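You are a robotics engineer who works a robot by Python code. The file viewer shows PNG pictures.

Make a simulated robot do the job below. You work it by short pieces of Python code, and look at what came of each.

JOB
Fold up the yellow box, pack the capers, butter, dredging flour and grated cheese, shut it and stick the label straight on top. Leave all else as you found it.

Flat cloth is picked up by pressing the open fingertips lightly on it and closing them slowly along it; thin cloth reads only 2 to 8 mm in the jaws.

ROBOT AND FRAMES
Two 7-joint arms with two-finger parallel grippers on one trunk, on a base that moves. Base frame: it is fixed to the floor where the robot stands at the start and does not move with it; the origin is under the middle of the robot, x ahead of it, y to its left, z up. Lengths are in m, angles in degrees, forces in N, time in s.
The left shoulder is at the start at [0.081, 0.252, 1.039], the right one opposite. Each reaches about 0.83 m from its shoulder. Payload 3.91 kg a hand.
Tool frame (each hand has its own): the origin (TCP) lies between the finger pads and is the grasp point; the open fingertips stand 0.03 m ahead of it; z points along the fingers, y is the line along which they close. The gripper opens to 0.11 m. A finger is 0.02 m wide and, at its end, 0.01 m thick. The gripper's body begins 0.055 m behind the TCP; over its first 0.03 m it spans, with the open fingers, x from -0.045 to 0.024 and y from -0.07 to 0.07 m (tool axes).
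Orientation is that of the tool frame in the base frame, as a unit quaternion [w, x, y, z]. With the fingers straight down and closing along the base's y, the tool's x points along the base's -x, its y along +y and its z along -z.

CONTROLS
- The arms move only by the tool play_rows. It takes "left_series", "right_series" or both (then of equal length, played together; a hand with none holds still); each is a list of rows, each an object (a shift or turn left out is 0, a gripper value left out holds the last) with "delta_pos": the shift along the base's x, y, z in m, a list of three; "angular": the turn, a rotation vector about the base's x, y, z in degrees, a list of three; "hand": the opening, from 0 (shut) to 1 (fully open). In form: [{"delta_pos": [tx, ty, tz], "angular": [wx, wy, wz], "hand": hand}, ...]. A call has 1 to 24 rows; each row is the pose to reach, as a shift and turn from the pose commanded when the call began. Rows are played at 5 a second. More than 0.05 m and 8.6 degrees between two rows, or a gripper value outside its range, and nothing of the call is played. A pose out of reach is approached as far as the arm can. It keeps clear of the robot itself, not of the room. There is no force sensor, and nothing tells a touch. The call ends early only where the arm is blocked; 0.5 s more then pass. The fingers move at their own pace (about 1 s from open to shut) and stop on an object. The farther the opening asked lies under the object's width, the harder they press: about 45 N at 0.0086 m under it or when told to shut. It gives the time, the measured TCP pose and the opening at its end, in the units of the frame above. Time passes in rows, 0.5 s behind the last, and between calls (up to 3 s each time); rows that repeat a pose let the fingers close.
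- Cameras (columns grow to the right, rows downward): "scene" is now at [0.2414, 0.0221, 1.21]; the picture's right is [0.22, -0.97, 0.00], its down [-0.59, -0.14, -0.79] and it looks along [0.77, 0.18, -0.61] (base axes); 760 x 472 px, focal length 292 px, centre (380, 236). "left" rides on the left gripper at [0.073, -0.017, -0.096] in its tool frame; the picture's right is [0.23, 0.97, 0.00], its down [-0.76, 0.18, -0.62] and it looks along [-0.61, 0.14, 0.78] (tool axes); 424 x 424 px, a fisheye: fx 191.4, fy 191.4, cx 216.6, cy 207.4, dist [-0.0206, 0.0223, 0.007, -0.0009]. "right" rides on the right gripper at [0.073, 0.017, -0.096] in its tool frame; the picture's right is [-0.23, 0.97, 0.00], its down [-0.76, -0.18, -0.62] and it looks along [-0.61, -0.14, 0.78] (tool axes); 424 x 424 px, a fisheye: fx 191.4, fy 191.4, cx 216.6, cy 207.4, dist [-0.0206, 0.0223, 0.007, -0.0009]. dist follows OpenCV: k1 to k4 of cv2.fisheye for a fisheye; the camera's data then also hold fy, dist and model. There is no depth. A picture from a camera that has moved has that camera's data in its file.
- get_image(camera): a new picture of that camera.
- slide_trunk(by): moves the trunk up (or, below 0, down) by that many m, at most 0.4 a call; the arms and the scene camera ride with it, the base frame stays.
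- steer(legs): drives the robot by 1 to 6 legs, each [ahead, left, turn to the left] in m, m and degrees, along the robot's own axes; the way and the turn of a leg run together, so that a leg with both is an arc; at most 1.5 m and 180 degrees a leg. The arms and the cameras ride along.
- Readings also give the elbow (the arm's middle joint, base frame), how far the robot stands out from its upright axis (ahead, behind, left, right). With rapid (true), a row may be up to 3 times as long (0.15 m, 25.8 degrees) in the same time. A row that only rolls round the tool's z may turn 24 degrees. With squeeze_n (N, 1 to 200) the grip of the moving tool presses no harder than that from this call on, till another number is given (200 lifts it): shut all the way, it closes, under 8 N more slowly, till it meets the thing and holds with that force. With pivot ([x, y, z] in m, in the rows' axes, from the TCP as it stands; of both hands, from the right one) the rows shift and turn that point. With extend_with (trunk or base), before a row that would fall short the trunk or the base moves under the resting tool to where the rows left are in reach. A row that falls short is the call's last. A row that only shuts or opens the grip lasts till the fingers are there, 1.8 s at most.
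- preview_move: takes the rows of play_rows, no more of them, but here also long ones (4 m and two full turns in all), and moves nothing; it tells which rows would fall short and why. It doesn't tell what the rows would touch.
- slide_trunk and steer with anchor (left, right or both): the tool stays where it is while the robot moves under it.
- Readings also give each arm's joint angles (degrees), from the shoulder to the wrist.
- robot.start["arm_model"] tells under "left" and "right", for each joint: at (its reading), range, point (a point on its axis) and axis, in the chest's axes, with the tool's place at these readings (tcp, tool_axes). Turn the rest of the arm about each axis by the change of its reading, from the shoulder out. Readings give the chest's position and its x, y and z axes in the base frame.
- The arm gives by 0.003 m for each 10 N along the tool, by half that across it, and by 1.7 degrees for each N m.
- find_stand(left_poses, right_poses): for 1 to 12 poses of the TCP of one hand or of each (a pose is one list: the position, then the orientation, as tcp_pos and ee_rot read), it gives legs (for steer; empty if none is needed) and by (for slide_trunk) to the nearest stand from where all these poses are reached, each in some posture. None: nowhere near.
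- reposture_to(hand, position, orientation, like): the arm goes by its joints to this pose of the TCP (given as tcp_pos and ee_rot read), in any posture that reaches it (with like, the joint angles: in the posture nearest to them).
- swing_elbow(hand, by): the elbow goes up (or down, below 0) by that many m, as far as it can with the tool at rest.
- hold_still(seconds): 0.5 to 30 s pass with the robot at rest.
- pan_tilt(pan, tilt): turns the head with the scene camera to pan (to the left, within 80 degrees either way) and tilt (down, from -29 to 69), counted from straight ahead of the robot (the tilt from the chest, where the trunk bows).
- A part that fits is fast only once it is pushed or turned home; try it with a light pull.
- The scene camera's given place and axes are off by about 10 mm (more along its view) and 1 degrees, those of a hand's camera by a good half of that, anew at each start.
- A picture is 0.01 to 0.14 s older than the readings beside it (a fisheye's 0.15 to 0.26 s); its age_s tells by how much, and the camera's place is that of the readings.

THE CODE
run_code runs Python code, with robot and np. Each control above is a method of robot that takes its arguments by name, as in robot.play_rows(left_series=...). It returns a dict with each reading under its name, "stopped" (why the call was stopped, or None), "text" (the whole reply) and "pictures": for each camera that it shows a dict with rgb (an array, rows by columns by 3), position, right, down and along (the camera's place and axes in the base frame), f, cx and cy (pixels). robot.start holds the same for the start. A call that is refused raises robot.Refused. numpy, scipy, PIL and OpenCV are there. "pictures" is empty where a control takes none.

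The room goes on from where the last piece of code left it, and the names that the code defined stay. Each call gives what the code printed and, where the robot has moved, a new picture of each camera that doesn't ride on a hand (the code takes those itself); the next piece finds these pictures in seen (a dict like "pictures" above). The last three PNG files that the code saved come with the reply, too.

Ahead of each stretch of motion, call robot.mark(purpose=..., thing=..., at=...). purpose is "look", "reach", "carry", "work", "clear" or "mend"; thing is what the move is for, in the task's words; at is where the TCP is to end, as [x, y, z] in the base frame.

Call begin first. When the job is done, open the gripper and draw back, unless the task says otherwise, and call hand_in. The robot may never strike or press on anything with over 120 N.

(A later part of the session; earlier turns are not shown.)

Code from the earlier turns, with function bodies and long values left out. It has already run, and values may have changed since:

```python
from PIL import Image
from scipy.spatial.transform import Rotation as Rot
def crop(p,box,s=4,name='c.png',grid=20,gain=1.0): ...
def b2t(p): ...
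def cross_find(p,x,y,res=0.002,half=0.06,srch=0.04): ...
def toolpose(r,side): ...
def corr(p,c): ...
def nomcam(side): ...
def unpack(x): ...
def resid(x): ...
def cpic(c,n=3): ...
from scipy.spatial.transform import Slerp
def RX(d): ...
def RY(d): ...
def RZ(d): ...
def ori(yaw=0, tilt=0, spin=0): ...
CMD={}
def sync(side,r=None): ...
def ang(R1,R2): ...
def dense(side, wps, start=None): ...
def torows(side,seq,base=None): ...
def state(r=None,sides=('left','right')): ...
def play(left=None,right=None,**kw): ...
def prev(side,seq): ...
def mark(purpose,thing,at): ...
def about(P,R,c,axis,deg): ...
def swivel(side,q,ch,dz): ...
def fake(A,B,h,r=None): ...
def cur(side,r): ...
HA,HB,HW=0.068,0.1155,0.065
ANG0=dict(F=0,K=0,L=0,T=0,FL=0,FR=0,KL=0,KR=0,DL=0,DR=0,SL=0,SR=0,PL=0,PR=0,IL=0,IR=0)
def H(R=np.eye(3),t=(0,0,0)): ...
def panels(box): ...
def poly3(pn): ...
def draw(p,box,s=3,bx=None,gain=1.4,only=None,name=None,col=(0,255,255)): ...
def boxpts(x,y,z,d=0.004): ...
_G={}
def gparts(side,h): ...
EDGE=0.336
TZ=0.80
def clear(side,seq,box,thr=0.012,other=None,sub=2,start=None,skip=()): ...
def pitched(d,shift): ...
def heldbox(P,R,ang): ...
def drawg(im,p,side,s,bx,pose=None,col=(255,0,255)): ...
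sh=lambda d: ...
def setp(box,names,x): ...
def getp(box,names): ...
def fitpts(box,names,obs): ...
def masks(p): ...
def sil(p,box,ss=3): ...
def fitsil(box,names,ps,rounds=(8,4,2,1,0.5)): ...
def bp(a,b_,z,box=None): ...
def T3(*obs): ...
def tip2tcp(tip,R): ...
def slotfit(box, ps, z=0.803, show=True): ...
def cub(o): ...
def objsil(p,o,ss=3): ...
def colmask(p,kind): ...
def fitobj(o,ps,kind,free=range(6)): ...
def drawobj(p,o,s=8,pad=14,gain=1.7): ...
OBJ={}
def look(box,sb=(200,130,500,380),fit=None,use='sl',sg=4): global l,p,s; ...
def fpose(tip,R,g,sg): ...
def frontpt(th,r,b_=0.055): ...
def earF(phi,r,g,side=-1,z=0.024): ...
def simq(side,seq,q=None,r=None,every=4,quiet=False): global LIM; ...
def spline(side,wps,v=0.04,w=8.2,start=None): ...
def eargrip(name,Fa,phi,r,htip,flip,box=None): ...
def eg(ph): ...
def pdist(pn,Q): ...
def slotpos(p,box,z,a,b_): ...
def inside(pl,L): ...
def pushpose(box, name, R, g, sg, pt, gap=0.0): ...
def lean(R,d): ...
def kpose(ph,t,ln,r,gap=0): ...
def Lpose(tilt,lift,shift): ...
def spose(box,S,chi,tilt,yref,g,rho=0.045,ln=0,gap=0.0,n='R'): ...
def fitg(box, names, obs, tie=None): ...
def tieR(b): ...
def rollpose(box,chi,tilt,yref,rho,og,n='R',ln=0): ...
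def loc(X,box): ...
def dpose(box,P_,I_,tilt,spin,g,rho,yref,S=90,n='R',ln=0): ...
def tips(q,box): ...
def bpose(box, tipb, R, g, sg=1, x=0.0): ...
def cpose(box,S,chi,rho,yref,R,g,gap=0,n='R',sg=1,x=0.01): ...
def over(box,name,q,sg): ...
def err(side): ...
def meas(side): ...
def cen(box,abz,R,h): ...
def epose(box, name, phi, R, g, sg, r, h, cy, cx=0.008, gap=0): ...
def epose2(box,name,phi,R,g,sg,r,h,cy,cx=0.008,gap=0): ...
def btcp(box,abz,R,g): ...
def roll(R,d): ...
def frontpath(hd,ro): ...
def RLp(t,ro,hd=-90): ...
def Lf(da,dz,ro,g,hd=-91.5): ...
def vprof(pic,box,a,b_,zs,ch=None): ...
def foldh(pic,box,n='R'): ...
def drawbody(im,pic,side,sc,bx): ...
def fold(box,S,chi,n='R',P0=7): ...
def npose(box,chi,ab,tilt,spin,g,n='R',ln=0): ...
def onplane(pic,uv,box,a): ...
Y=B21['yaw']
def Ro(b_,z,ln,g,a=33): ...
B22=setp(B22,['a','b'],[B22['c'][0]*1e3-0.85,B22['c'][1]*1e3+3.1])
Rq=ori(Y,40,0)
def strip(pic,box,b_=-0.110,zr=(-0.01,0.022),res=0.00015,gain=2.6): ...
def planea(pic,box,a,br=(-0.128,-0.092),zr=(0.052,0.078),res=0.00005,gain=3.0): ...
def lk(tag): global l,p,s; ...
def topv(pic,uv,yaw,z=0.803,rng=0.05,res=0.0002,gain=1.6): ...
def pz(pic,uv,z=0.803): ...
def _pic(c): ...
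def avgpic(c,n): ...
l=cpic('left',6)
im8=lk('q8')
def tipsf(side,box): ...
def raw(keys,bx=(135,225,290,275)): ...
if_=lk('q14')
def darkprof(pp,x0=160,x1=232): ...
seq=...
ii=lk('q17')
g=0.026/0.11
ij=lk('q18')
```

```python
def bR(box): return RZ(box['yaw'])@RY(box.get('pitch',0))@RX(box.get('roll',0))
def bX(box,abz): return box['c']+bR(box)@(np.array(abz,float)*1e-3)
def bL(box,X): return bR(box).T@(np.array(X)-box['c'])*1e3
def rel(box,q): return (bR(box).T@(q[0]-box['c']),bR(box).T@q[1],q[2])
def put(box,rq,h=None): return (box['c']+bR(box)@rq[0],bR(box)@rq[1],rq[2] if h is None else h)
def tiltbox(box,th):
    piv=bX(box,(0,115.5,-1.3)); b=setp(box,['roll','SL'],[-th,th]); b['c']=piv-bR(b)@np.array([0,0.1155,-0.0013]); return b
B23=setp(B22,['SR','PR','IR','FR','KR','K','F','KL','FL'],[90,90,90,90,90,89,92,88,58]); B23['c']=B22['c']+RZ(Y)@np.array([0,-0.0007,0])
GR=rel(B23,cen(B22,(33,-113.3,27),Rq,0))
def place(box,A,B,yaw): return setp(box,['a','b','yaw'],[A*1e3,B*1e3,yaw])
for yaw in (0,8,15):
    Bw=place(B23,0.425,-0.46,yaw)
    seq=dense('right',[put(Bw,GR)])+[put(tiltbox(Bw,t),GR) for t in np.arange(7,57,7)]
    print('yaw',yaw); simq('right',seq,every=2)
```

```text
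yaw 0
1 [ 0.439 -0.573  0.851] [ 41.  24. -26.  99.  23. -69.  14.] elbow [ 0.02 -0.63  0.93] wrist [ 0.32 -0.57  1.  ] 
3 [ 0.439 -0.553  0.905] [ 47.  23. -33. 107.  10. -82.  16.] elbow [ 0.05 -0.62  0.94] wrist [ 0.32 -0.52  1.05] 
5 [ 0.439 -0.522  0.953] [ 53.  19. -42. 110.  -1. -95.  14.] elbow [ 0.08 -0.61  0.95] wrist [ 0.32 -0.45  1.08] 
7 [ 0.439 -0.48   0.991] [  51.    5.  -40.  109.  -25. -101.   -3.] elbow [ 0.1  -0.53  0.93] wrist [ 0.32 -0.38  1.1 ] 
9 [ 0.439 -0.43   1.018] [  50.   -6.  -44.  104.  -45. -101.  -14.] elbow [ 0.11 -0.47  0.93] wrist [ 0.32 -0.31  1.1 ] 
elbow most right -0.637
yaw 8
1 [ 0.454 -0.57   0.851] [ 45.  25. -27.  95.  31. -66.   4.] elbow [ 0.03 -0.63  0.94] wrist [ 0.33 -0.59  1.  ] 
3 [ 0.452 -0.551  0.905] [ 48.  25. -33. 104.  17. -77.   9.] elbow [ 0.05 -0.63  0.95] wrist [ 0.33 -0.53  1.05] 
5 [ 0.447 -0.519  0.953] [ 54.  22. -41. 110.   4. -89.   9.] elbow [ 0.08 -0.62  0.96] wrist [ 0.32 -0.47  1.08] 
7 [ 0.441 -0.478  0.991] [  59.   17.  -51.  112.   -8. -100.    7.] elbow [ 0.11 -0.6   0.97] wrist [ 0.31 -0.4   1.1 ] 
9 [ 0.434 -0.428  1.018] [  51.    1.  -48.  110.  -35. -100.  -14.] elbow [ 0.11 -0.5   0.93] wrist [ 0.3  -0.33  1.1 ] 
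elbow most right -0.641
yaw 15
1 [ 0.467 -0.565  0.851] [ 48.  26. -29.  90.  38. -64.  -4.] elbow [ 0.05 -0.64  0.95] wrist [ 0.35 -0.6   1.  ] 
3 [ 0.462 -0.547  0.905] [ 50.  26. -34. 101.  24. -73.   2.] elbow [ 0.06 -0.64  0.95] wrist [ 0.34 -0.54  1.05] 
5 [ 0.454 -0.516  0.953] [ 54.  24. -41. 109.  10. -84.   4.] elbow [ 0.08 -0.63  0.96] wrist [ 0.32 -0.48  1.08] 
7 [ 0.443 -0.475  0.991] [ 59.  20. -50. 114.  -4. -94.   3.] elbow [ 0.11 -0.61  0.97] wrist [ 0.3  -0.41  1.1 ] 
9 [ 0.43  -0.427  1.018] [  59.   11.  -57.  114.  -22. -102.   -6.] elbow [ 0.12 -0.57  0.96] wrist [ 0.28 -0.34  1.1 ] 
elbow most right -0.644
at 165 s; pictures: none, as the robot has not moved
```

```python
gparts('left',0); gparts('right',0)
for sd in ('left','right'): _G[sd]['conn']=boxpts((-.072,-.045),(-.025,.025),(-.12,-.065),.006)
def lerpbox(b0,b1,t):
    b=setp(b0,['yaw'],[b0['yaw']+(b1['yaw']-b0['yaw'])*t]); b['c']=b0['c']+(b1['c']-b0['c'])*t; return b
def tipq(box,abz,Rb,g):   # tip centre in box mm, orientation in box axes
    R=bR(box)@Rb; return (bX(box,abz)-R[:,2]*0.03,R,g/0.11)
TIPB=np.array([[x,y,z] for x in(-.01,.01) for y in (0,.01) for z in (.03,.012)])
def rollq(box,S,chi,lam,d,g=None,a=33,gmax=0.11,off=0.0):
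    b=fold(box,S,chi,'L'); pn=panels(b); M=pn['IL'][0]; R=bR(box)@RX(-lam)@ori(0,40,0)
    n=-M[:3,2]; t=M[:3,0]; ea=bR(box)[:,0]
    # inner finger (f-): origin at its pad's tip
    pts=(TIPB*[1,-1,1]-[0,0,.03])@R.T; cen_=np.array([0,-.005,0])@R.T
    X=M[:3,3]+t*(d*1e-3-cen_@t)+n*(0.0013+off-(pts@n).min()); X=X+ea*(a*1e-3-(X-box['c'])@ea)
    if g is None:
        Ms=pn['SL'][0]; ns=-Ms[:3,2]; po=(TIPB-[0,0,.03])@R.T
        g=min(gmax,(0.0013-((X-Ms[:3,3])@ns+(po@ns).min()))/(R[:,1]@ns))
    return (X+R[:,1]*g/2-R[:,2]*0.03,R,g/0.11),b
PH=[27,40,55,72,90,105,120,135,150,165,180,195,210,225,240,252,262]
def rollpath(box,PH=PH):
    out=[];bs=[]
    for ph in PH:
        S=min(ph,90); chi=ph-S
        lam=np.interp(ph,[27,55,90,120,150,180,225,252,262],[62,68,68,62,53,41,21,6,0]); d=np.interp(ph,[27,90,180,225,262],[54,50,48,45,46])
        g=np.interp(ph,[27,40,90,120,135],[0.004,0.006,0.04,0.056,0.062]) if ph<140 else None
        q,b=rollq(box,S,chi,lam,d,g); out.append(q); bs.append(b)
    return out,bs
B24=setp(B23,['KL','FL'],[89,89])
for yaw in (0,8):
    Bw=place(B24,0.425,-0.46,yaw); out,bs=rollpath(Bw)
    if yaw==0:
        for ph,q in zip(PH,out): print(ph,tips(q,Bw),round(q[2]*110,1))
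        clear('left',out,bs,thr=0.008,start=out[0],other=put(Bw,GR),sub=1)
    Re=ori(-78,57,180); qe=tipq(Bw,(0,111,41),Re,0.03)
    seq=dense('left',[qe,tipq(Bw,(-10,260,100),Re,0.03),out[0]])+out
    print('yaw',yaw); simq('left',seq,every=3)
```

```text
27 [array([ 33., 236.,  44.]), array([ 33., 234.,  47.])] 4.0
40 [array([ 33., 222.,  65.]), array([ 33., 219.,  71.])] 6.0
55 [array([ 33., 203.,  78.]), array([ 33., 197.,  93.])] 16.2
72 [array([ 33., 175.,  85.]), array([ 33., 165., 111.])] 27.8
90 [array([ 33., 141.,  81.]), array([ 33., 127., 118.])] 40.0
105 [array([ 33., 133.,  75.]), array([ 33., 113., 119.])] 48.0
120 [array([ 33., 126.,  66.]), array([ 33., 100., 115.])] 56.0
135 [array([ 33., 122.,  57.]), array([ 33.,  89., 110.])] 62.0
150 [array([ 33., 122.,  46.]), array([ 33.,  80., 101.])] 69.3
165 [array([ 33., 122.,  39.]), array([33., 74., 91.])] 70.2
180 [array([ 33., 121.,  35.]), array([33., 70., 79.])] 67.7
195 [array([ 33., 120.,  32.]), array([33., 70., 67.])] 60.9
210 [array([ 33., 120.,  30.]), array([33., 73., 55.])] 52.9
225 [array([ 33., 119.,  29.]), array([33., 78., 44.])] 43.6
240 [array([ 33., 118.,  28.]), array([33., 86., 35.])] 32.7
252 [array([ 33., 117.,  27.]), array([33., 94., 29.])] 23.2
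262 [array([ 33., 117.,  26.]), array([ 33., 102.,  26.])] 14.9
0 [ 0.439 -0.205  0.858] f-:IL -0
1 [ 0.439 -0.219  0.879] f-:IL -0
2 [ 0.439 -0.239  0.895] f-:IL -0
3 [ 0.439 -0.269  0.908] f-:IL -0
4 [ 0.439 -0.305  0.91 ] f-:IL -0
5 [ 0.439 -0.316  0.908] f-:IL -0
6 [ 0.439 -0.327  0.903] f+:KL 5 f+:SL 3 f+:PL 4 f-:IL -0
7 [ 0.439 -0.335  0.897] f+:KL 2 f+:SL 0 f-:IL -0
8 [ 0.439 -0.341  0.889] f+:KL 2 f+:SL -0 f-:IL -0
9 [ 0.439 -0.346  0.882] f+:KL 2 f+:SL -0 f-:IL -0
10 [ 0.439 -0.349  0.876] f+:KL 2 f+:SL -0 f-:IL -0
11 [ 0.439 -0.352  0.87 ] f+:KL 2 f+:SL -0 f-:IL -0
12 [ 0.439 -0.353  0.864] f+:KL 2 f+:SL -0 f-:IL -0
13 [ 0.439 -0.353  0.859] f+:KL 2 f+:SL -0 f-:IL -0
14 [ 0.439 -0.353  0.855] body:PL 8 body:IL 8 f+:KL 2 f+:SL -0 f-:IL -0
15 [ 0.439 -0.352  0.853] body:PL 5 body:IL 5 f+:FL 6 f+:KL 2 f+:SL -0 f+:PL 5 f-:IL -0
16 [ 0.439 -0.351  0.851] body:PL 4 body:IL 4 f+:FL 4 f+:KL 1 f+:SL -0 f+:PL -0 f+:IL 5 f-:PL 7 f-:IL -0
yaw 0
2 [ 0.42  -0.324  0.859] [ 41.  23. -42. 102.  53. -49. 156.] elbow [0.22 0.09 0.92] wrist [ 0.39 -0.17  0.96] 
5 [ 0.414 -0.235  0.894] [ 36.  37. -35. 114.  63. -50. 155.] elbow [0.21 0.17 0.95] wrist [ 0.38 -0.08  1.  ] 
8 [ 0.412 -0.178  0.913] [ 33.  47. -30. 121.  67. -48. 149.] elbow [0.19 0.22 0.98] wrist [ 0.37 -0.03  1.02] 
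11 [ 0.419 -0.185  0.898] [ 33.  46. -35. 122.  49. -46. 139.] elbow [0.19 0.22 0.97] wrist [ 0.35 -0.05  1.01] 
14 [ 0.427 -0.193  0.883] [ 32.  45. -40. 122.  30. -42. 129.] elbow [0.19 0.21 0.96] wrist [ 0.34 -0.06  0.99] 
17 [ 0.434 -0.2    0.868] [ 30.  43. -43. 119.  11. -35. 118.] elbow [0.18 0.2  0.95] wrist [ 0.32 -0.07  0.95] 
20 [ 0.439 -0.205  0.858] [ 28.  41. -44. 115.  -2. -29. 112.] elbow [0.17 0.19 0.94] wrist [ 0.32 -0.08  0.93] 
23 [ 0.439 -0.269  0.908] [ 34.  32. -45. 117.  -2. -35. 112.] elbow [0.19 0.14 0.92] wrist [ 0.32 -0.13  0.96] 
26 [ 0.439 -0.327  0.903] [ 40.  23. -51. 111.  -4. -44. 108.] elbow [0.21 0.09 0.91] wrist [ 0.32 -0.2   0.97] 
29 [ 0.439 -0.346  0.882] [ 47.  18. -56. 107.  -2. -58. 101.] elbow [0.23 0.05 0.92] wrist [ 0.32 -0.24  0.98] 
32 [ 0.439 -0.353  0.864] [ 53.  13. -62. 101.  -0. -75.  92.] elbow [0.26 0.01 0.94] wrist [ 0.32 -0.29  0.99] 
35 [ 0.439 -0.352  0.853] [ 60.   6. -67.  92.   1. -92.  83.] elbow [ 0.27 -0.03  0.96] wrist [ 0.32 -0.34  1.  ] 
36 [ 0.439 -0.351  0.851] [ 62.   5. -69.  89.   1. -96.  81.] elbow [ 0.28 -0.05  0.96] wrist [ 0.32 -0.35  1.  ] 
yaw 8
2 [ 0.401 -0.326  0.859] [ 34.  18. -38. 108.  37. -51. 166.] elbow [0.18 0.07 0.9 ] wrist [ 0.35 -0.18  0.96] 
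5 [ 0.383 -0.239  0.894] [ 27.  32. -31. 123.  45. -53. 167.] elbow [0.16 0.16 0.92] wrist [ 0.33 -0.09  1.  ] 
8 [ 0.373 -0.182  0.913] [ 22.  43. -26. 131.  47. -51. 164.] elbow [0.15 0.22 0.95] wrist [ 0.31 -0.04  1.02] 
11 [ 0.381 -0.189  0.898] [ 24.  42. -33. 131.  30. -52. 153.] elbow [0.16 0.21 0.95] wrist [ 0.3  -0.06  1.01] 
14 [ 0.389 -0.195  0.883] [ 25.  41. -39. 129.  11. -50. 142.] elbow [0.15 0.2  0.94] wrist [ 0.28 -0.08  0.99] 
17 [ 0.398 -0.201  0.868] [ 24.  39. -44. 125.  -8. -45. 131.] elbow [0.15 0.19 0.94] wrist [ 0.27 -0.09  0.95] 
20 [ 0.403 -0.205  0.858] [ 24.  38. -47. 121. -21. -40. 126.] elbow [0.14 0.19 0.93] wrist [ 0.26 -0.09  0.93] 
23 [ 0.412 -0.269  0.908] [ 31.  29. -49. 121. -19. -45. 124.] elbow [0.17 0.13 0.91] wrist [ 0.27 -0.15  0.96] 
26 [ 0.42  -0.326  0.903] [ 38.  20. -54. 114. -17. -53. 118.] elbow [0.2  0.07 0.91] wrist [ 0.28 -0.22  0.97] 
29 [ 0.423 -0.345  0.882] [ 45.  15. -58. 109. -12. -67. 109.] elbow [0.22 0.04 0.91] wrist [ 0.29 -0.26  0.98] 
32 [ 0.424 -0.352  0.864] [ 51.  10. -62. 102.  -7. -83.  98.] elbow [ 0.24 -0.    0.93] wrist [ 0.29 -0.3   0.99] 
35 [ 0.424 -0.351  0.853] [ 57.   3. -66.  91.  -4. -98.  88.] elbow [ 0.26 -0.05  0.95] wrist [ 0.3  -0.35  1.  ] 
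36 [ 0.423 -0.35   0.851] [  59.    1.  -67.   88.   -3. -102.   85.] elbow [ 0.26 -0.06  0.96] wrist [ 0.3  -0.37  1.  ]
at 165 s; pictures: none, as the robot has not moved
```

```python
Bw=place(B23,0.42,-0.49,-1); Bw['c'][2]=0.802
Re=ori(-78,57,180)
r0=rel(B23,CMD['left']); tip0=(r0[0]+r0[1][:,2]*0.03)*1e3
ident=dict(c=np.zeros(3),yaw=0,ang={})
w1=tipq(ident,tip0+[0,3,13],r0[1],r0[2]*0.11)
Rm=Slerp([0,1],Rot.from_matrix([r0[1],Re]))([0.55]).as_matrix()[0]
Lrel=[w1,w1]+spline('left',[tipq(ident,(-3,150,76),Rm,0.04),tipq(ident,(0,163,58),Re,0.03),tipq(ident,(0,160,43),Re,0.03)],v=0.022,w=5,start=w1)
n=len(Lrel); ts=np.clip((np.arange(n)-2)/(n-3),0,1); ts=ts*ts*(3-2*ts)
bs=[setp(lerpbox(B23,Bw,t),['KL','FL'],[66,58]) for t in ts]
Ls=[put(b,q) for b,q in zip(bs,Lrel)]; Rs=[put(b,GR,0.0) for b in bs]
print(n); clear('left',Ls[1:],bs[1:],thr=0.008,start=Ls[0]); simq('left',Ls,every=3); simq('right',Rs,every=3)
```

```text
9
0 [ 0.336 -0.322  0.884] body:DL 4 f+:FL 8 f-:KL 8
1 [ 0.331 -0.303  0.888] f+:FL 6 f-:KL 7
2 [ 0.332 -0.289  0.89 ] f+:FL 6 f-:KL 6
7 [ 0.418 -0.305  0.861] f+:FL 6
2 [ 0.331 -0.303  0.888] [ 26.  29. -40. 118.  55. -34. 151.] elbow [0.15 0.14 0.91] wrist [ 0.3  -0.12  0.95] 
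5 [ 0.369 -0.288  0.89 ] [ 31.  29. -37. 117.  53. -45. 158.] elbow [0.18 0.14 0.92] wrist [ 0.33 -0.12  0.97] 
8 [ 0.418 -0.305  0.861] [ 40.  26. -40. 104.  56. -49. 154.] elbow [0.22 0.1  0.92] wrist [ 0.39 -0.15  0.96] 
2 [ 0.415 -0.547  0.851] [ 40.  29. -28. 103.  36. -66.   1.] elbow [ 0.   -0.65  0.93] wrist [ 0.3  -0.58  1.  ] 
5 [ 0.424 -0.576  0.852] [ 40.  29. -26. 101.  31. -67.   7.] elbow [ 0.01 -0.64  0.93] wrist [ 0.3  -0.59  1.  ] 
8 [ 0.432 -0.603  0.852] [ 40.  27. -24.  99.  26. -68.  12.] elbow [ 0.01 -0.64  0.93] wrist [ 0.31 -0.6   1.  ] 
elbow most right -0.648
at 165 s; pictures: none, as the robot has not moved
```

```python
w1=tipq(ident,tip0+[0,7,14],r0[1],r0[2]*0.11)
Lrel=[w1,w1]+spline('left',[tipq(ident,(-3,150,79),Rm,0.04),tipq(ident,(0,166,60),Re,0.03),tipq(ident,(0,163,43),Re,0.03)],v=0.022,w=5,start=w1)
n=len(Lrel); ts=np.clip((np.arange(n)-2)/(n-3),0,1); ts=ts*ts*(3-2*ts)
bs=[setp(lerpbox(B23,Bw,t),['KL','FL'],[66,58]) for t in ts]
Ls=[put(b,q) for b,q in zip(bs,Lrel)]; Rs=[put(b,GR,0.0) for b in bs]
mark('carry','yellow box: slide it fully onto the table for the left side',Rs[-1][0])
r=play(left=Ls,right=Rs)
B25=bs[-1]
look(B25,sb=(220,110,480,370));
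```

```text
left tcp [ 0.418  -0.3042  0.8581] err mm [-0.  -1.8 -3.2] deg [ 0.2 -0.3  0.1] gap 0.0302 q [38.0, 23.5, -37.1, 103.8, 54.9, -51.4, 151.3] elbow [0.203 0.097 0.915]
right tcp [ 0.433  -0.6026  0.8494] err mm [ 1.3  0.2 -2.6] deg [0.2 0.  0.1] gap 0.0087 q [40.3, 27.3, -23.7, 98.7, 26.2, -67.2, 12.0] elbow [ 0.01  -0.641  0.931]
t 168.4 stopped None out [0.603, 0.28, 0.444, 0.47] chest [-0.032 -0.22   1.21 ]
at 168 s; pictures: scene, c.png, cl.png, cr.png
```

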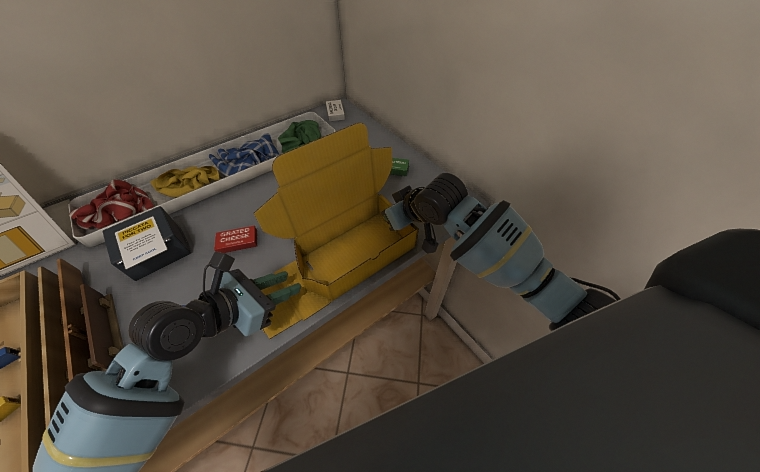

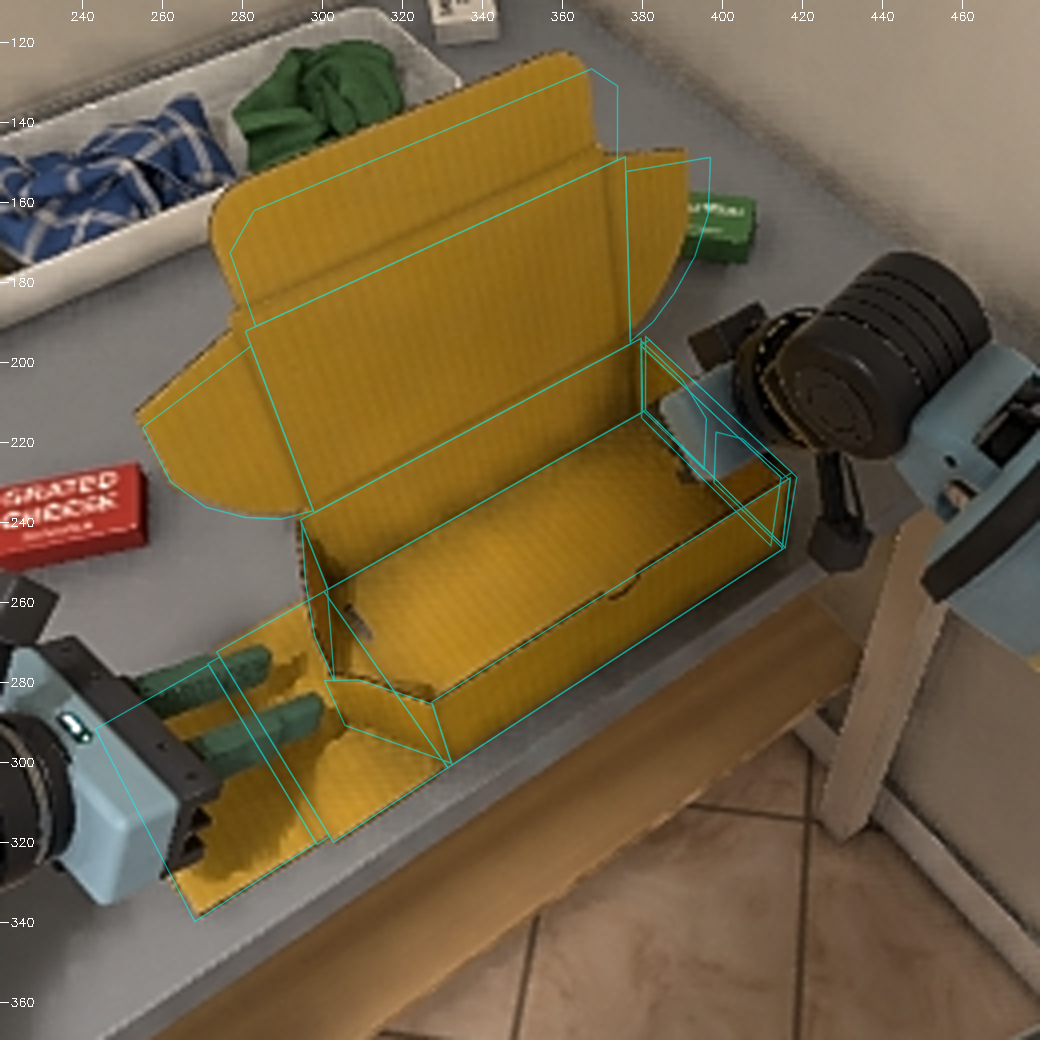

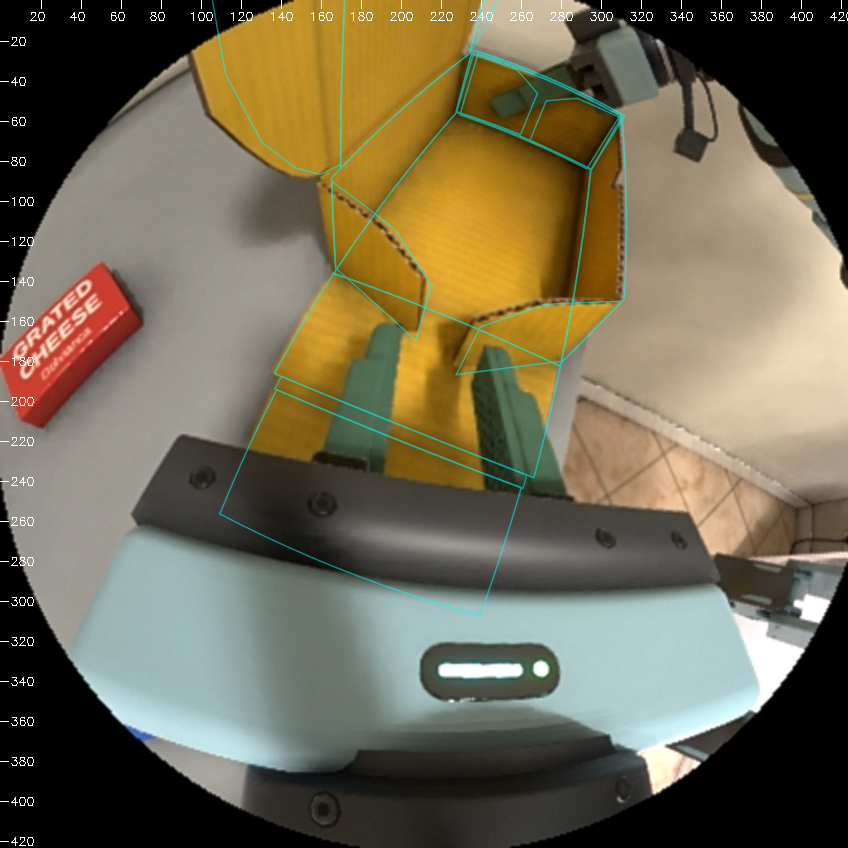

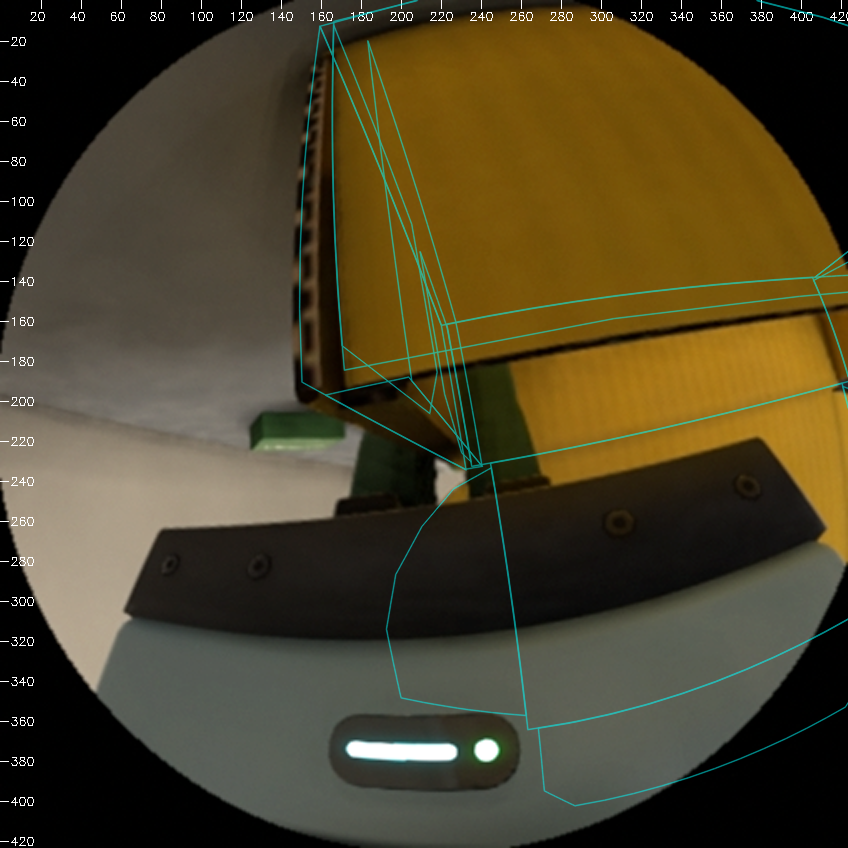

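```python
print(OBJ)
def boxd(Q,c,yaw,half):
    L=np.abs((Q-c)@RZ(yaw))-half; return np.linalg.norm(np.maximum(L,0),axis=1)+np.minimum(L.max(1),0)
def obstacles(skip=()):
    o={k:(np.array([v[0],v[1],0.8+v[5]/2]),v[2],np.array(v[3:6])/2) for k,v in OBJ.items() if k not in skip}
    o['rack']=(np.array([0.62,0.19,0.83]),0,np.array([0.25,0.2,0.04])); o['tray']=(np.array([0.88,-0.34,0.825]),0,np.array([0.07,0.37,0.03])); o['disp']=(np.array([0.715,-0.12,0.835]),0,np.array([0.06,0.065,0.04]))
    return o
def objclear(side,seq,thr=0.02,skip=()):
    ob=obstacles(skip)
    for i,(P,R,h) in enumerate(seq):
        res={}
        for gn,G in gparts(side,h).items():
            Q=G@R.T+P
            for k,v in ob.items():
                d=boxd(Q,*v).min()
                if d<thr: res[gn+':'+k]=d
        if res: print('obj',i,np.round(P,3),' '.join('%s %.0f'%(k,v*1e3) for k,v in res.items()))
B25=setp(B25,['K','KL','FL','z'],[86.5,98,95,801.5])
Rw=bR(B25)@Re; up=Rw@np.array([0.01,0,0.03])     # leading upper corner of the fingertips
def earq(b,back=0.0,lift=0.0): return (bX(b,(0,106,48))-up-Rw[:,2]*back+np.array([0,0,lift]),Rw,0.03/0.11)
ths=[0,0,0,4,11,19,27,35,43,50,56,56,52,45,37,29,21,13,6,1,0]
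tb=[tiltbox(B25,t) for t in ths]; mx=0; bs=[]
for t,b in zip(ths,tb): mx=max(mx,t); bs.append(setp(b,['SL'],[max(t,mx/2)]))
Ls=[earq(tb[0]),]; Ls=dense('left',[earq(tb[0])+(0.02,3)])+[earq(b) for b in tb[3:9]]
Rpre=bR(B25)@RX(-58)@ori(0,40,0); pre=(bX(B25,(33,270,54))-Rpre[:,2]*0.03,Rpre,0.004/0.11)
q1=earq(tb[8],0.022); q2=earq(tb[8],0.06,0.01)
Rm=Slerp([0,1],Rot.from_matrix([Rw,Rpre]))([0.12,0.6]).as_matrix()
tail=spline('left',[(q1[0],Rw,q1[2]),(q2[0],Rm[0],q2[2]),(bX(B25,(5,285,95)),Rm[1],0.01/0.11),pre],v=0.03,start=Ls[-1])
Ls+=tail; print(len(Ls),len(ths))
Rs=[put(b,GR,0.0) for b in tb]
bs2=bs+[bs[-1]]*(len(Ls)-len(bs))
clear('left',Ls,bs2,thr=0.010); objclear('left',Ls)
for i in (8,9,10,11,12): clear('left',[Ls[i]],[bs2[i]],thr=0.05,other=Rs[i],start=Ls[i],skip=tuple(panels(B25)))
simq('left',Ls,every=3); simq('right',Rs,every=3)
for b in bs[8:11]: print('flap low',min(poly3(v)[:,2].min() for k,v in panels(b).items() if k in('DL','L','T')), np.round(poly3(panels(b)['DL']),3)[3:6].tolist())
```

```text
{'butter': array([ 0.4882, -0.1471, 48.564 ,  0.082 ,  0.0333,  0.0211]), 'cheese': array([ 0.6209, -0.2799, 67.3802,  0.0855,  0.0441,  0.0258])}
22 21
1 [ 0.417 -0.337  0.859] f+:FL 7
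2 [ 0.416 -0.354  0.857] f+:FL -1 f-:KL 2
3 [ 0.416 -0.351  0.858] f+:FL -1 f-:KL 1
4 [ 0.416 -0.344  0.858] f+:FL -1 f-:KL -1
5 [ 0.416 -0.337  0.858] f+:FL -1 f-:KL -1
6 [ 0.416 -0.331  0.856] f+:FL -1 f-:KL -1
7 [ 0.417 -0.324  0.854] f+:FL -1 f-:KL -1
8 [ 0.417 -0.318  0.851] f+:FL -1 f-:KL -1
9 [ 0.412 -0.294  0.868] f+:FL -1 f-:KL 4
0 [ 0.417 -0.318  0.851] body:table 43 conn:table 26 f+:table 26 f-:table 26
0 [ 0.412 -0.294  0.868] conn:table 43 f+:table 43 f-:table 44
2 [ 0.416 -0.354  0.857] [ 41.  16. -40.  98.  50. -51. 153.] elbow [0.21 0.05 0.91] wrist [ 0.39 -0.2   0.96] 
5 [ 0.416 -0.337  0.858] [ 40.  19. -39. 100.  52. -51. 153.] elbow [0.21 0.07 0.91] wrist [ 0.39 -0.18  0.96] 
8 [ 0.417 -0.318  0.851] [ 38.  22. -38. 101.  54. -50. 151.] elbow [0.2  0.08 0.91] wrist [ 0.39 -0.16  0.95] 
11 [ 0.408 -0.257  0.894] [ 37.  33. -37. 117.  49. -54. 148.] elbow [0.21 0.15 0.94] wrist [ 0.36 -0.11  1.01] 
14 [ 0.421 -0.218  0.896] [ 37.  41. -39. 121.  40. -50. 135.] elbow [0.21 0.19 0.96] wrist [ 0.35 -0.08  1.01] 
17 [ 0.432 -0.204  0.895] [ 36.  44. -43. 122.  26. -45. 123.] elbow [0.2  0.2  0.97] wrist [ 0.34 -0.08  1.  ] 
20 [ 0.438 -0.201  0.876] [ 33.  44. -46. 120.   8. -37. 113.] elbow [0.19 0.2  0.96] wrist [ 0.32 -0.08  0.96] 
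21 [ 0.439 -0.201  0.868] [ 32.  43. -47. 118.   1. -33. 110.] elbow [0.19 0.2  0.96] wrist [ 0.32 -0.08  0.94] 
2 [ 0.432 -0.603  0.851] [ 40.  27. -24.  99.  26. -67.  12.] elbow [ 0.01 -0.64  0.93] wrist [ 0.31 -0.6   1.  ] 
5 [ 0.432 -0.574  0.923] [ 48.  25. -33. 109.   8. -85.  15.] elbow [ 0.05 -0.64  0.95] wrist [ 0.31 -0.52  1.06] 
8 [ 0.433 -0.507  0.993] [  51.    9.  -39.  111.  -23. -101.   -3.] elbow [ 0.1  -0.55  0.93] wrist [ 0.31 -0.41  1.1 ] 
11 [ 0.434 -0.46   1.018] [  49.   -2.  -42.  107.  -42. -102.  -14.] elbow [ 0.11 -0.49  0.93] wrist [ 0.31 -0.34  1.1 ] 
14 [ 0.433 -0.526  0.978] [ 44.   2. -26. 112. -24. -94. -11.] elbow [ 0.08 -0.51  0.91] wrist [ 0.31 -0.44  1.09] 
17 [ 0.432 -0.585  0.901] [ 37.   5.  -8. 106.   1. -83. -10.] elbow [ 0.04 -0.52  0.9 ] wrist [ 0.31 -0.55  1.04] 
20 [ 0.432 -0.603  0.851] [ 35.   5.  -1.  99.  14. -76. -12.] elbow [ 0.03 -0.53  0.89] wrist [ 0.31 -0.6   1.  ] 
elbow most right -0.641
flap low 0.8493135697059601 [[0.498, -0.275, 0.854], [0.5, -0.25, 0.867], [0.503, -0.225, 0.894]]
flap low 0.8396166786659166 [[0.498, -0.269, 0.841], [0.501, -0.243, 0.851], [0.503, -0.214, 0.875]]
flap low 0.8295581532624822 [[0.499, -0.265, 0.83], [0.501, -0.239, 0.837], [0.504, -0.207, 0.858]]
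at 168 s; pictures: none, as the robot has not moved
```

```python
mark('work','yellow box: hold the left ears in',Ls[2][0])
r=play(left=Ls[:3])
look(B25,sb=(220,110,480,370));
```

```text
left tcp [ 0.4166 -0.3531  0.8551] err mm [ 0.6  0.9 -2.4] deg [ 0.3 -0.3  0.3] gap 0.0302 q [40.6, 16.0, -39.6, 98.4, 49.1, -51.7, 153.2] elbow [0.21  0.052 0.908]
t 169.5 stopped None out [0.603, 0.28, 0.398, 0.47] chest [-0.032 -0.22   1.21 ]
at 170 s; pictures: scene, c.png, cl.png, cr.png
```

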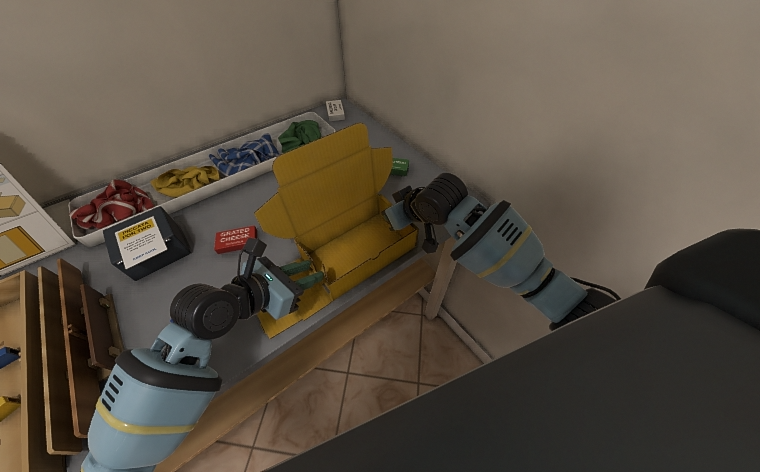

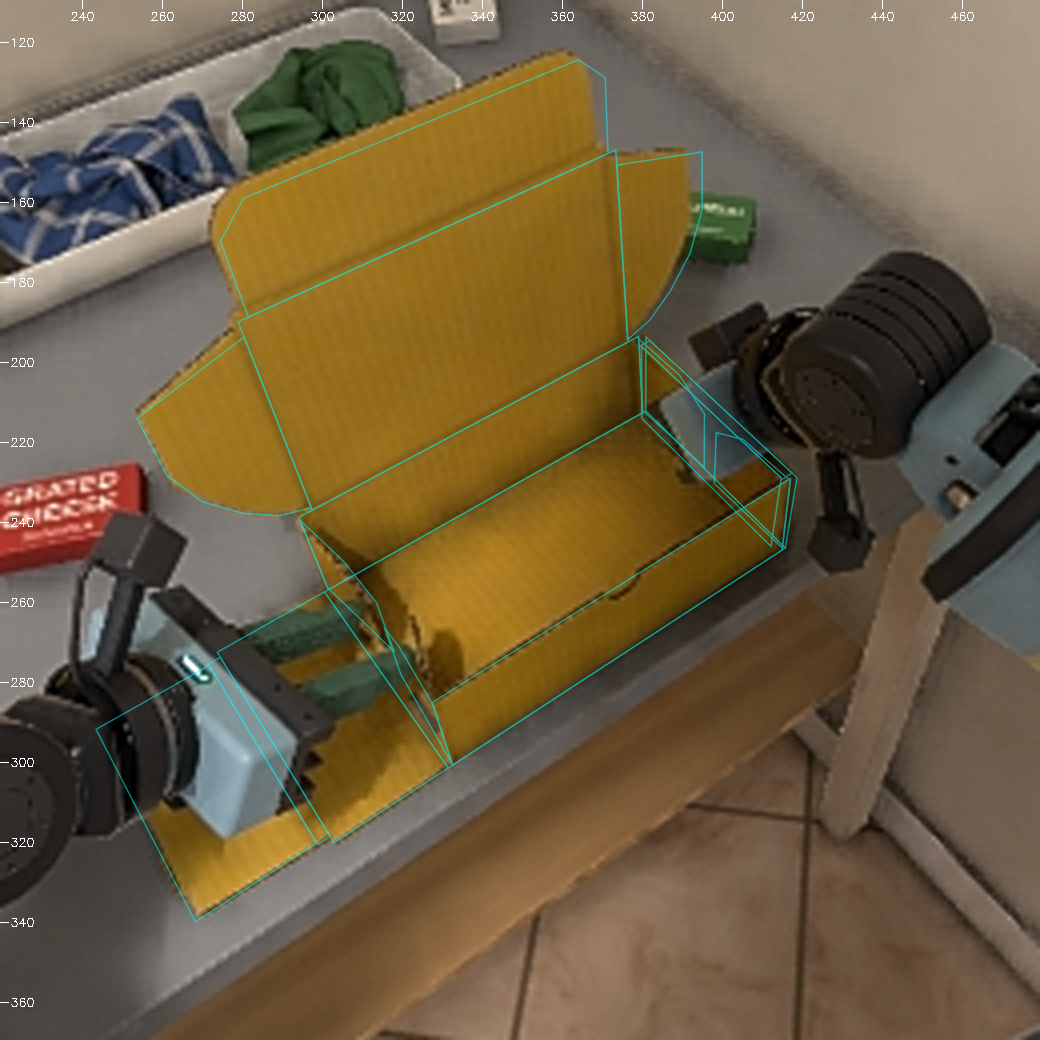

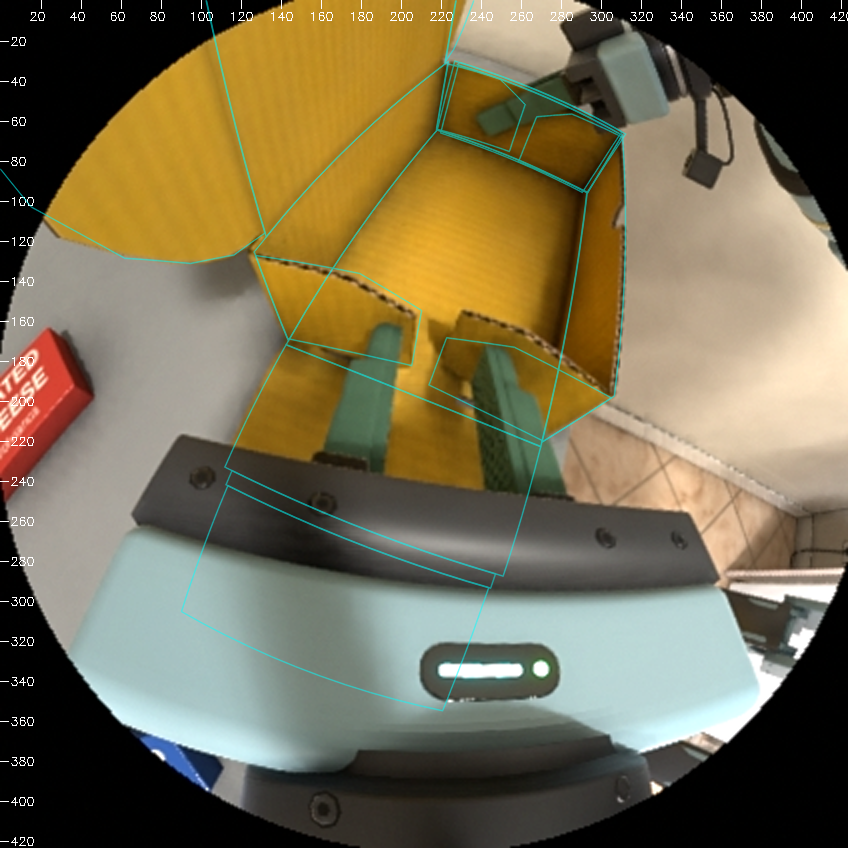

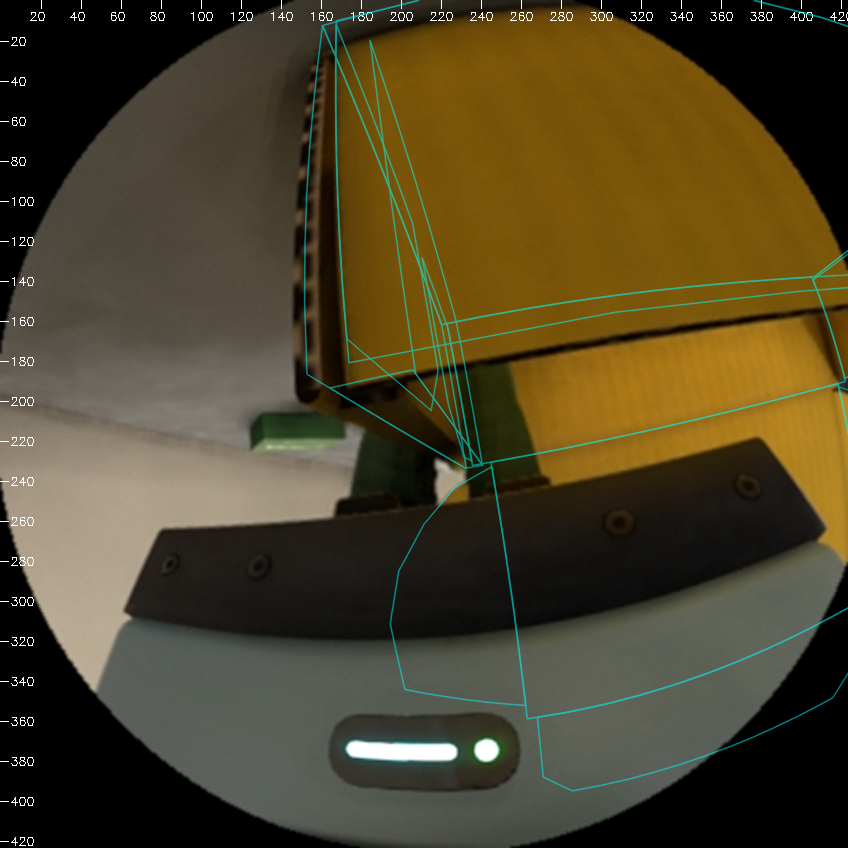

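```python
mark('work','yellow box: fold the left side up against the table',Rs[-1][0])
r=play(left=Ls[3:],right=Rs[3:])
B26=setp(B25,['SL','KL','FL'],[28,87,88])
look(B26,sb=(200,110,480,370));
```

```text
left tcp [ 0.4387 -0.2014  0.8662] err mm [-0.  -0.6 -1.5] deg [-0.1 -0.1  0.2] gap 0.0043 q [31.5, 42.9, -46.5, 117.6, 0.6, -33.2, 109.6] elbow [0.187 0.201 0.957]
right tcp [ 0.4331 -0.603   0.8514] err mm [ 1.3 -0.2 -0.1] deg [ 0.1 -0.3  0.2] gap 0.0087 q [40.0, 26.6, -23.0, 98.5, 25.8, -67.3, 11.2] elbow [ 0.01  -0.638  0.931]
t 173.9 stopped None out [0.603, 0.28, 0.54, 0.466] chest [-0.033 -0.219  1.21 ]
at 174 s; pictures: scene, c.png, cl.png, cr.png
```

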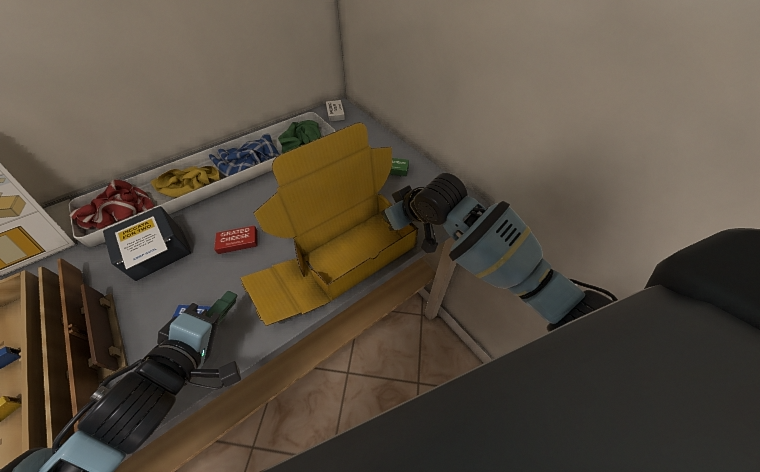

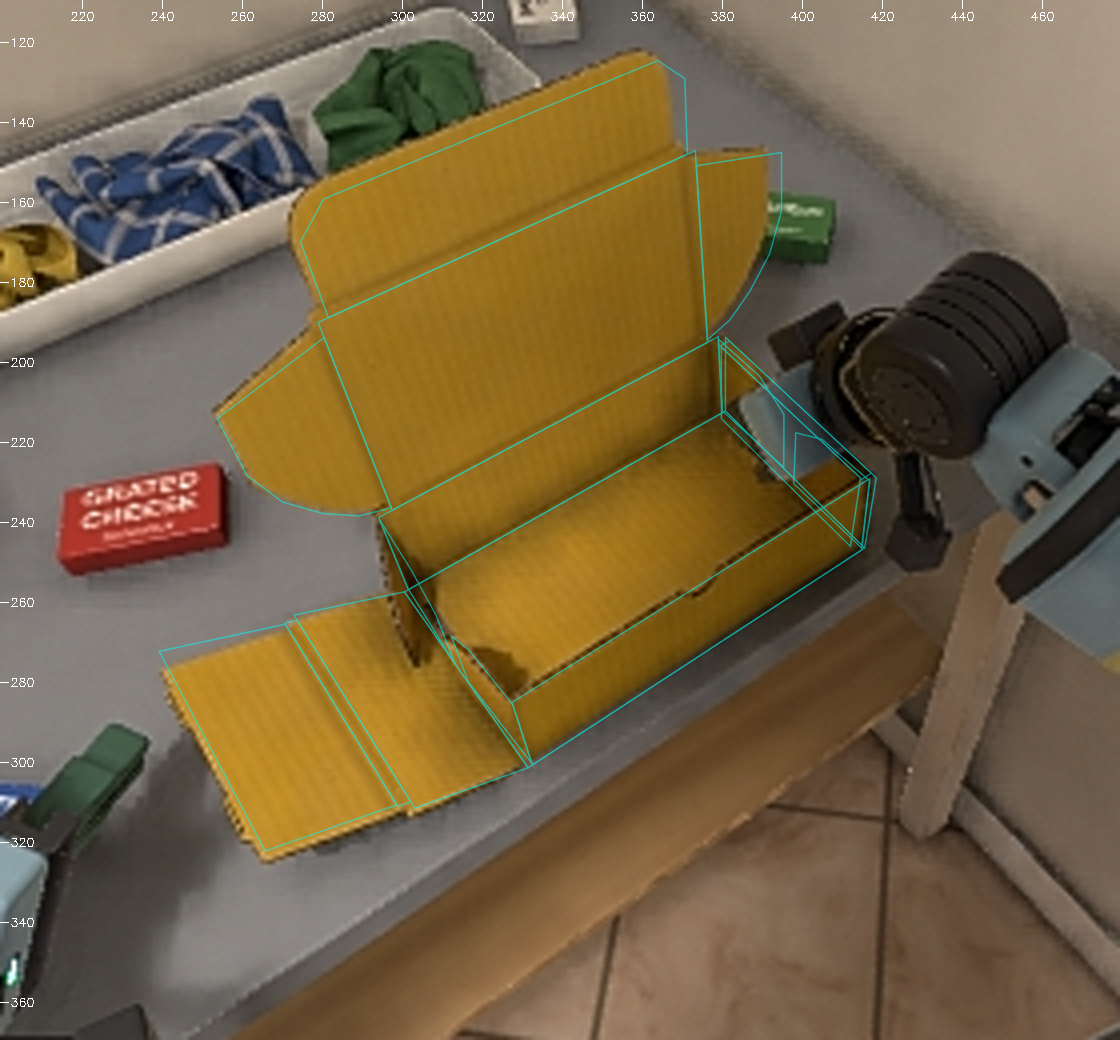

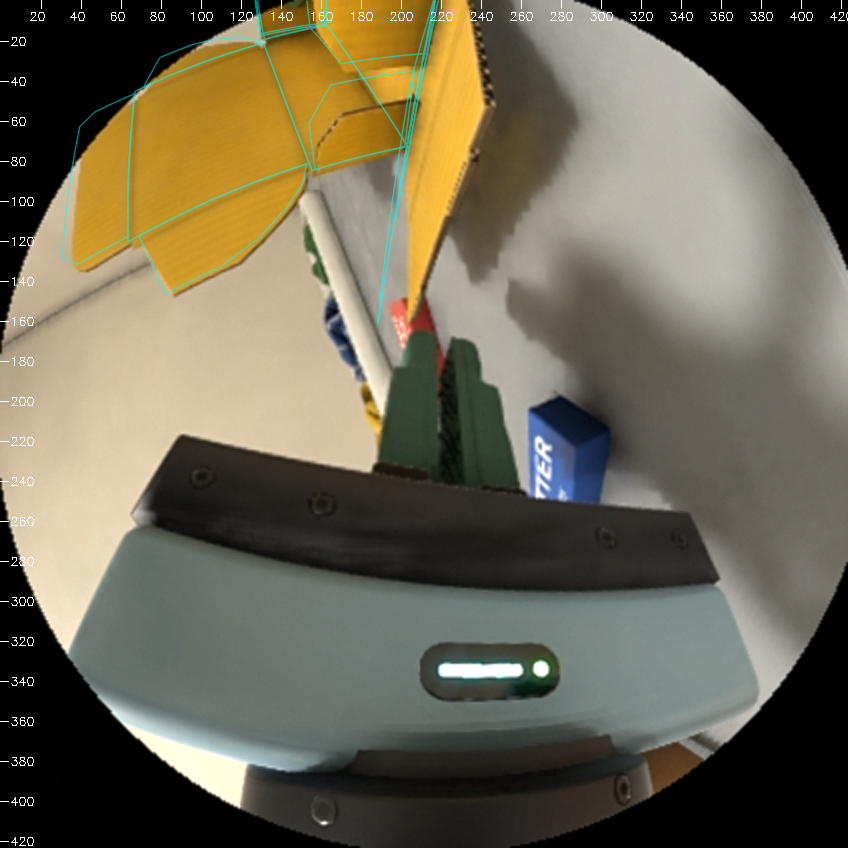

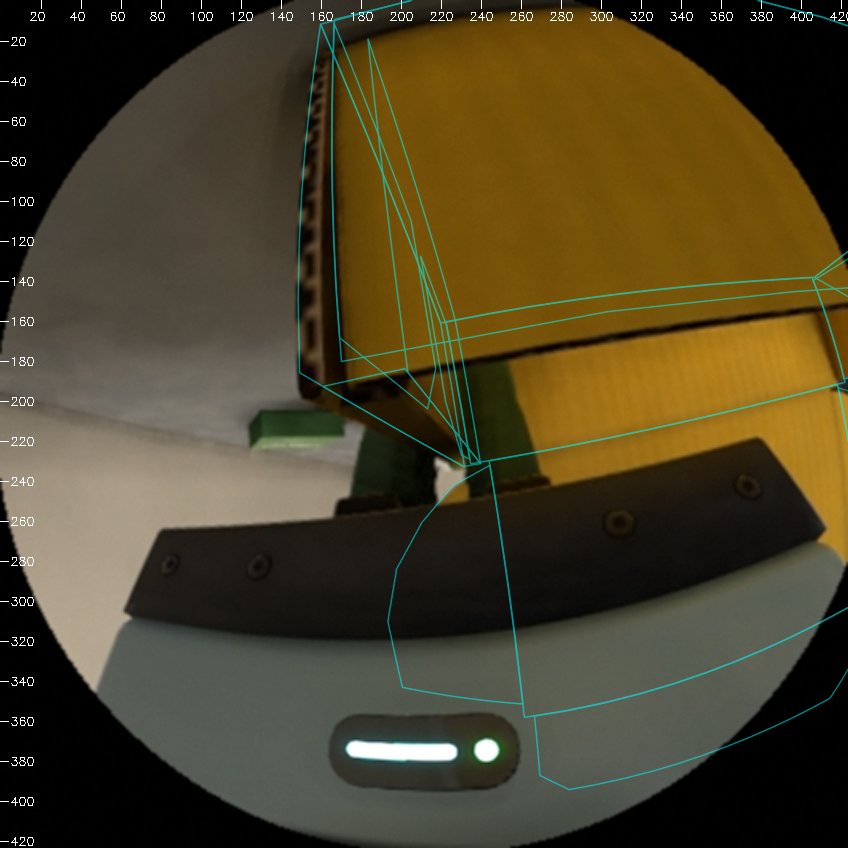

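```python
l=cpic('left',8); s=cpic('scene',8)
crop(l,(130,0,270,170),s=7,name='cl.png',gain=1.3,grid=10)
crop(s,(230,220,350,335),s=9,name='c.png',gain=1.6,grid=10)
print(np.round(bL(B26,b2t(l['position']))))
```

```text
[-104.  304.   97.]
at 174 s; pictures: cl.png, c.png
```

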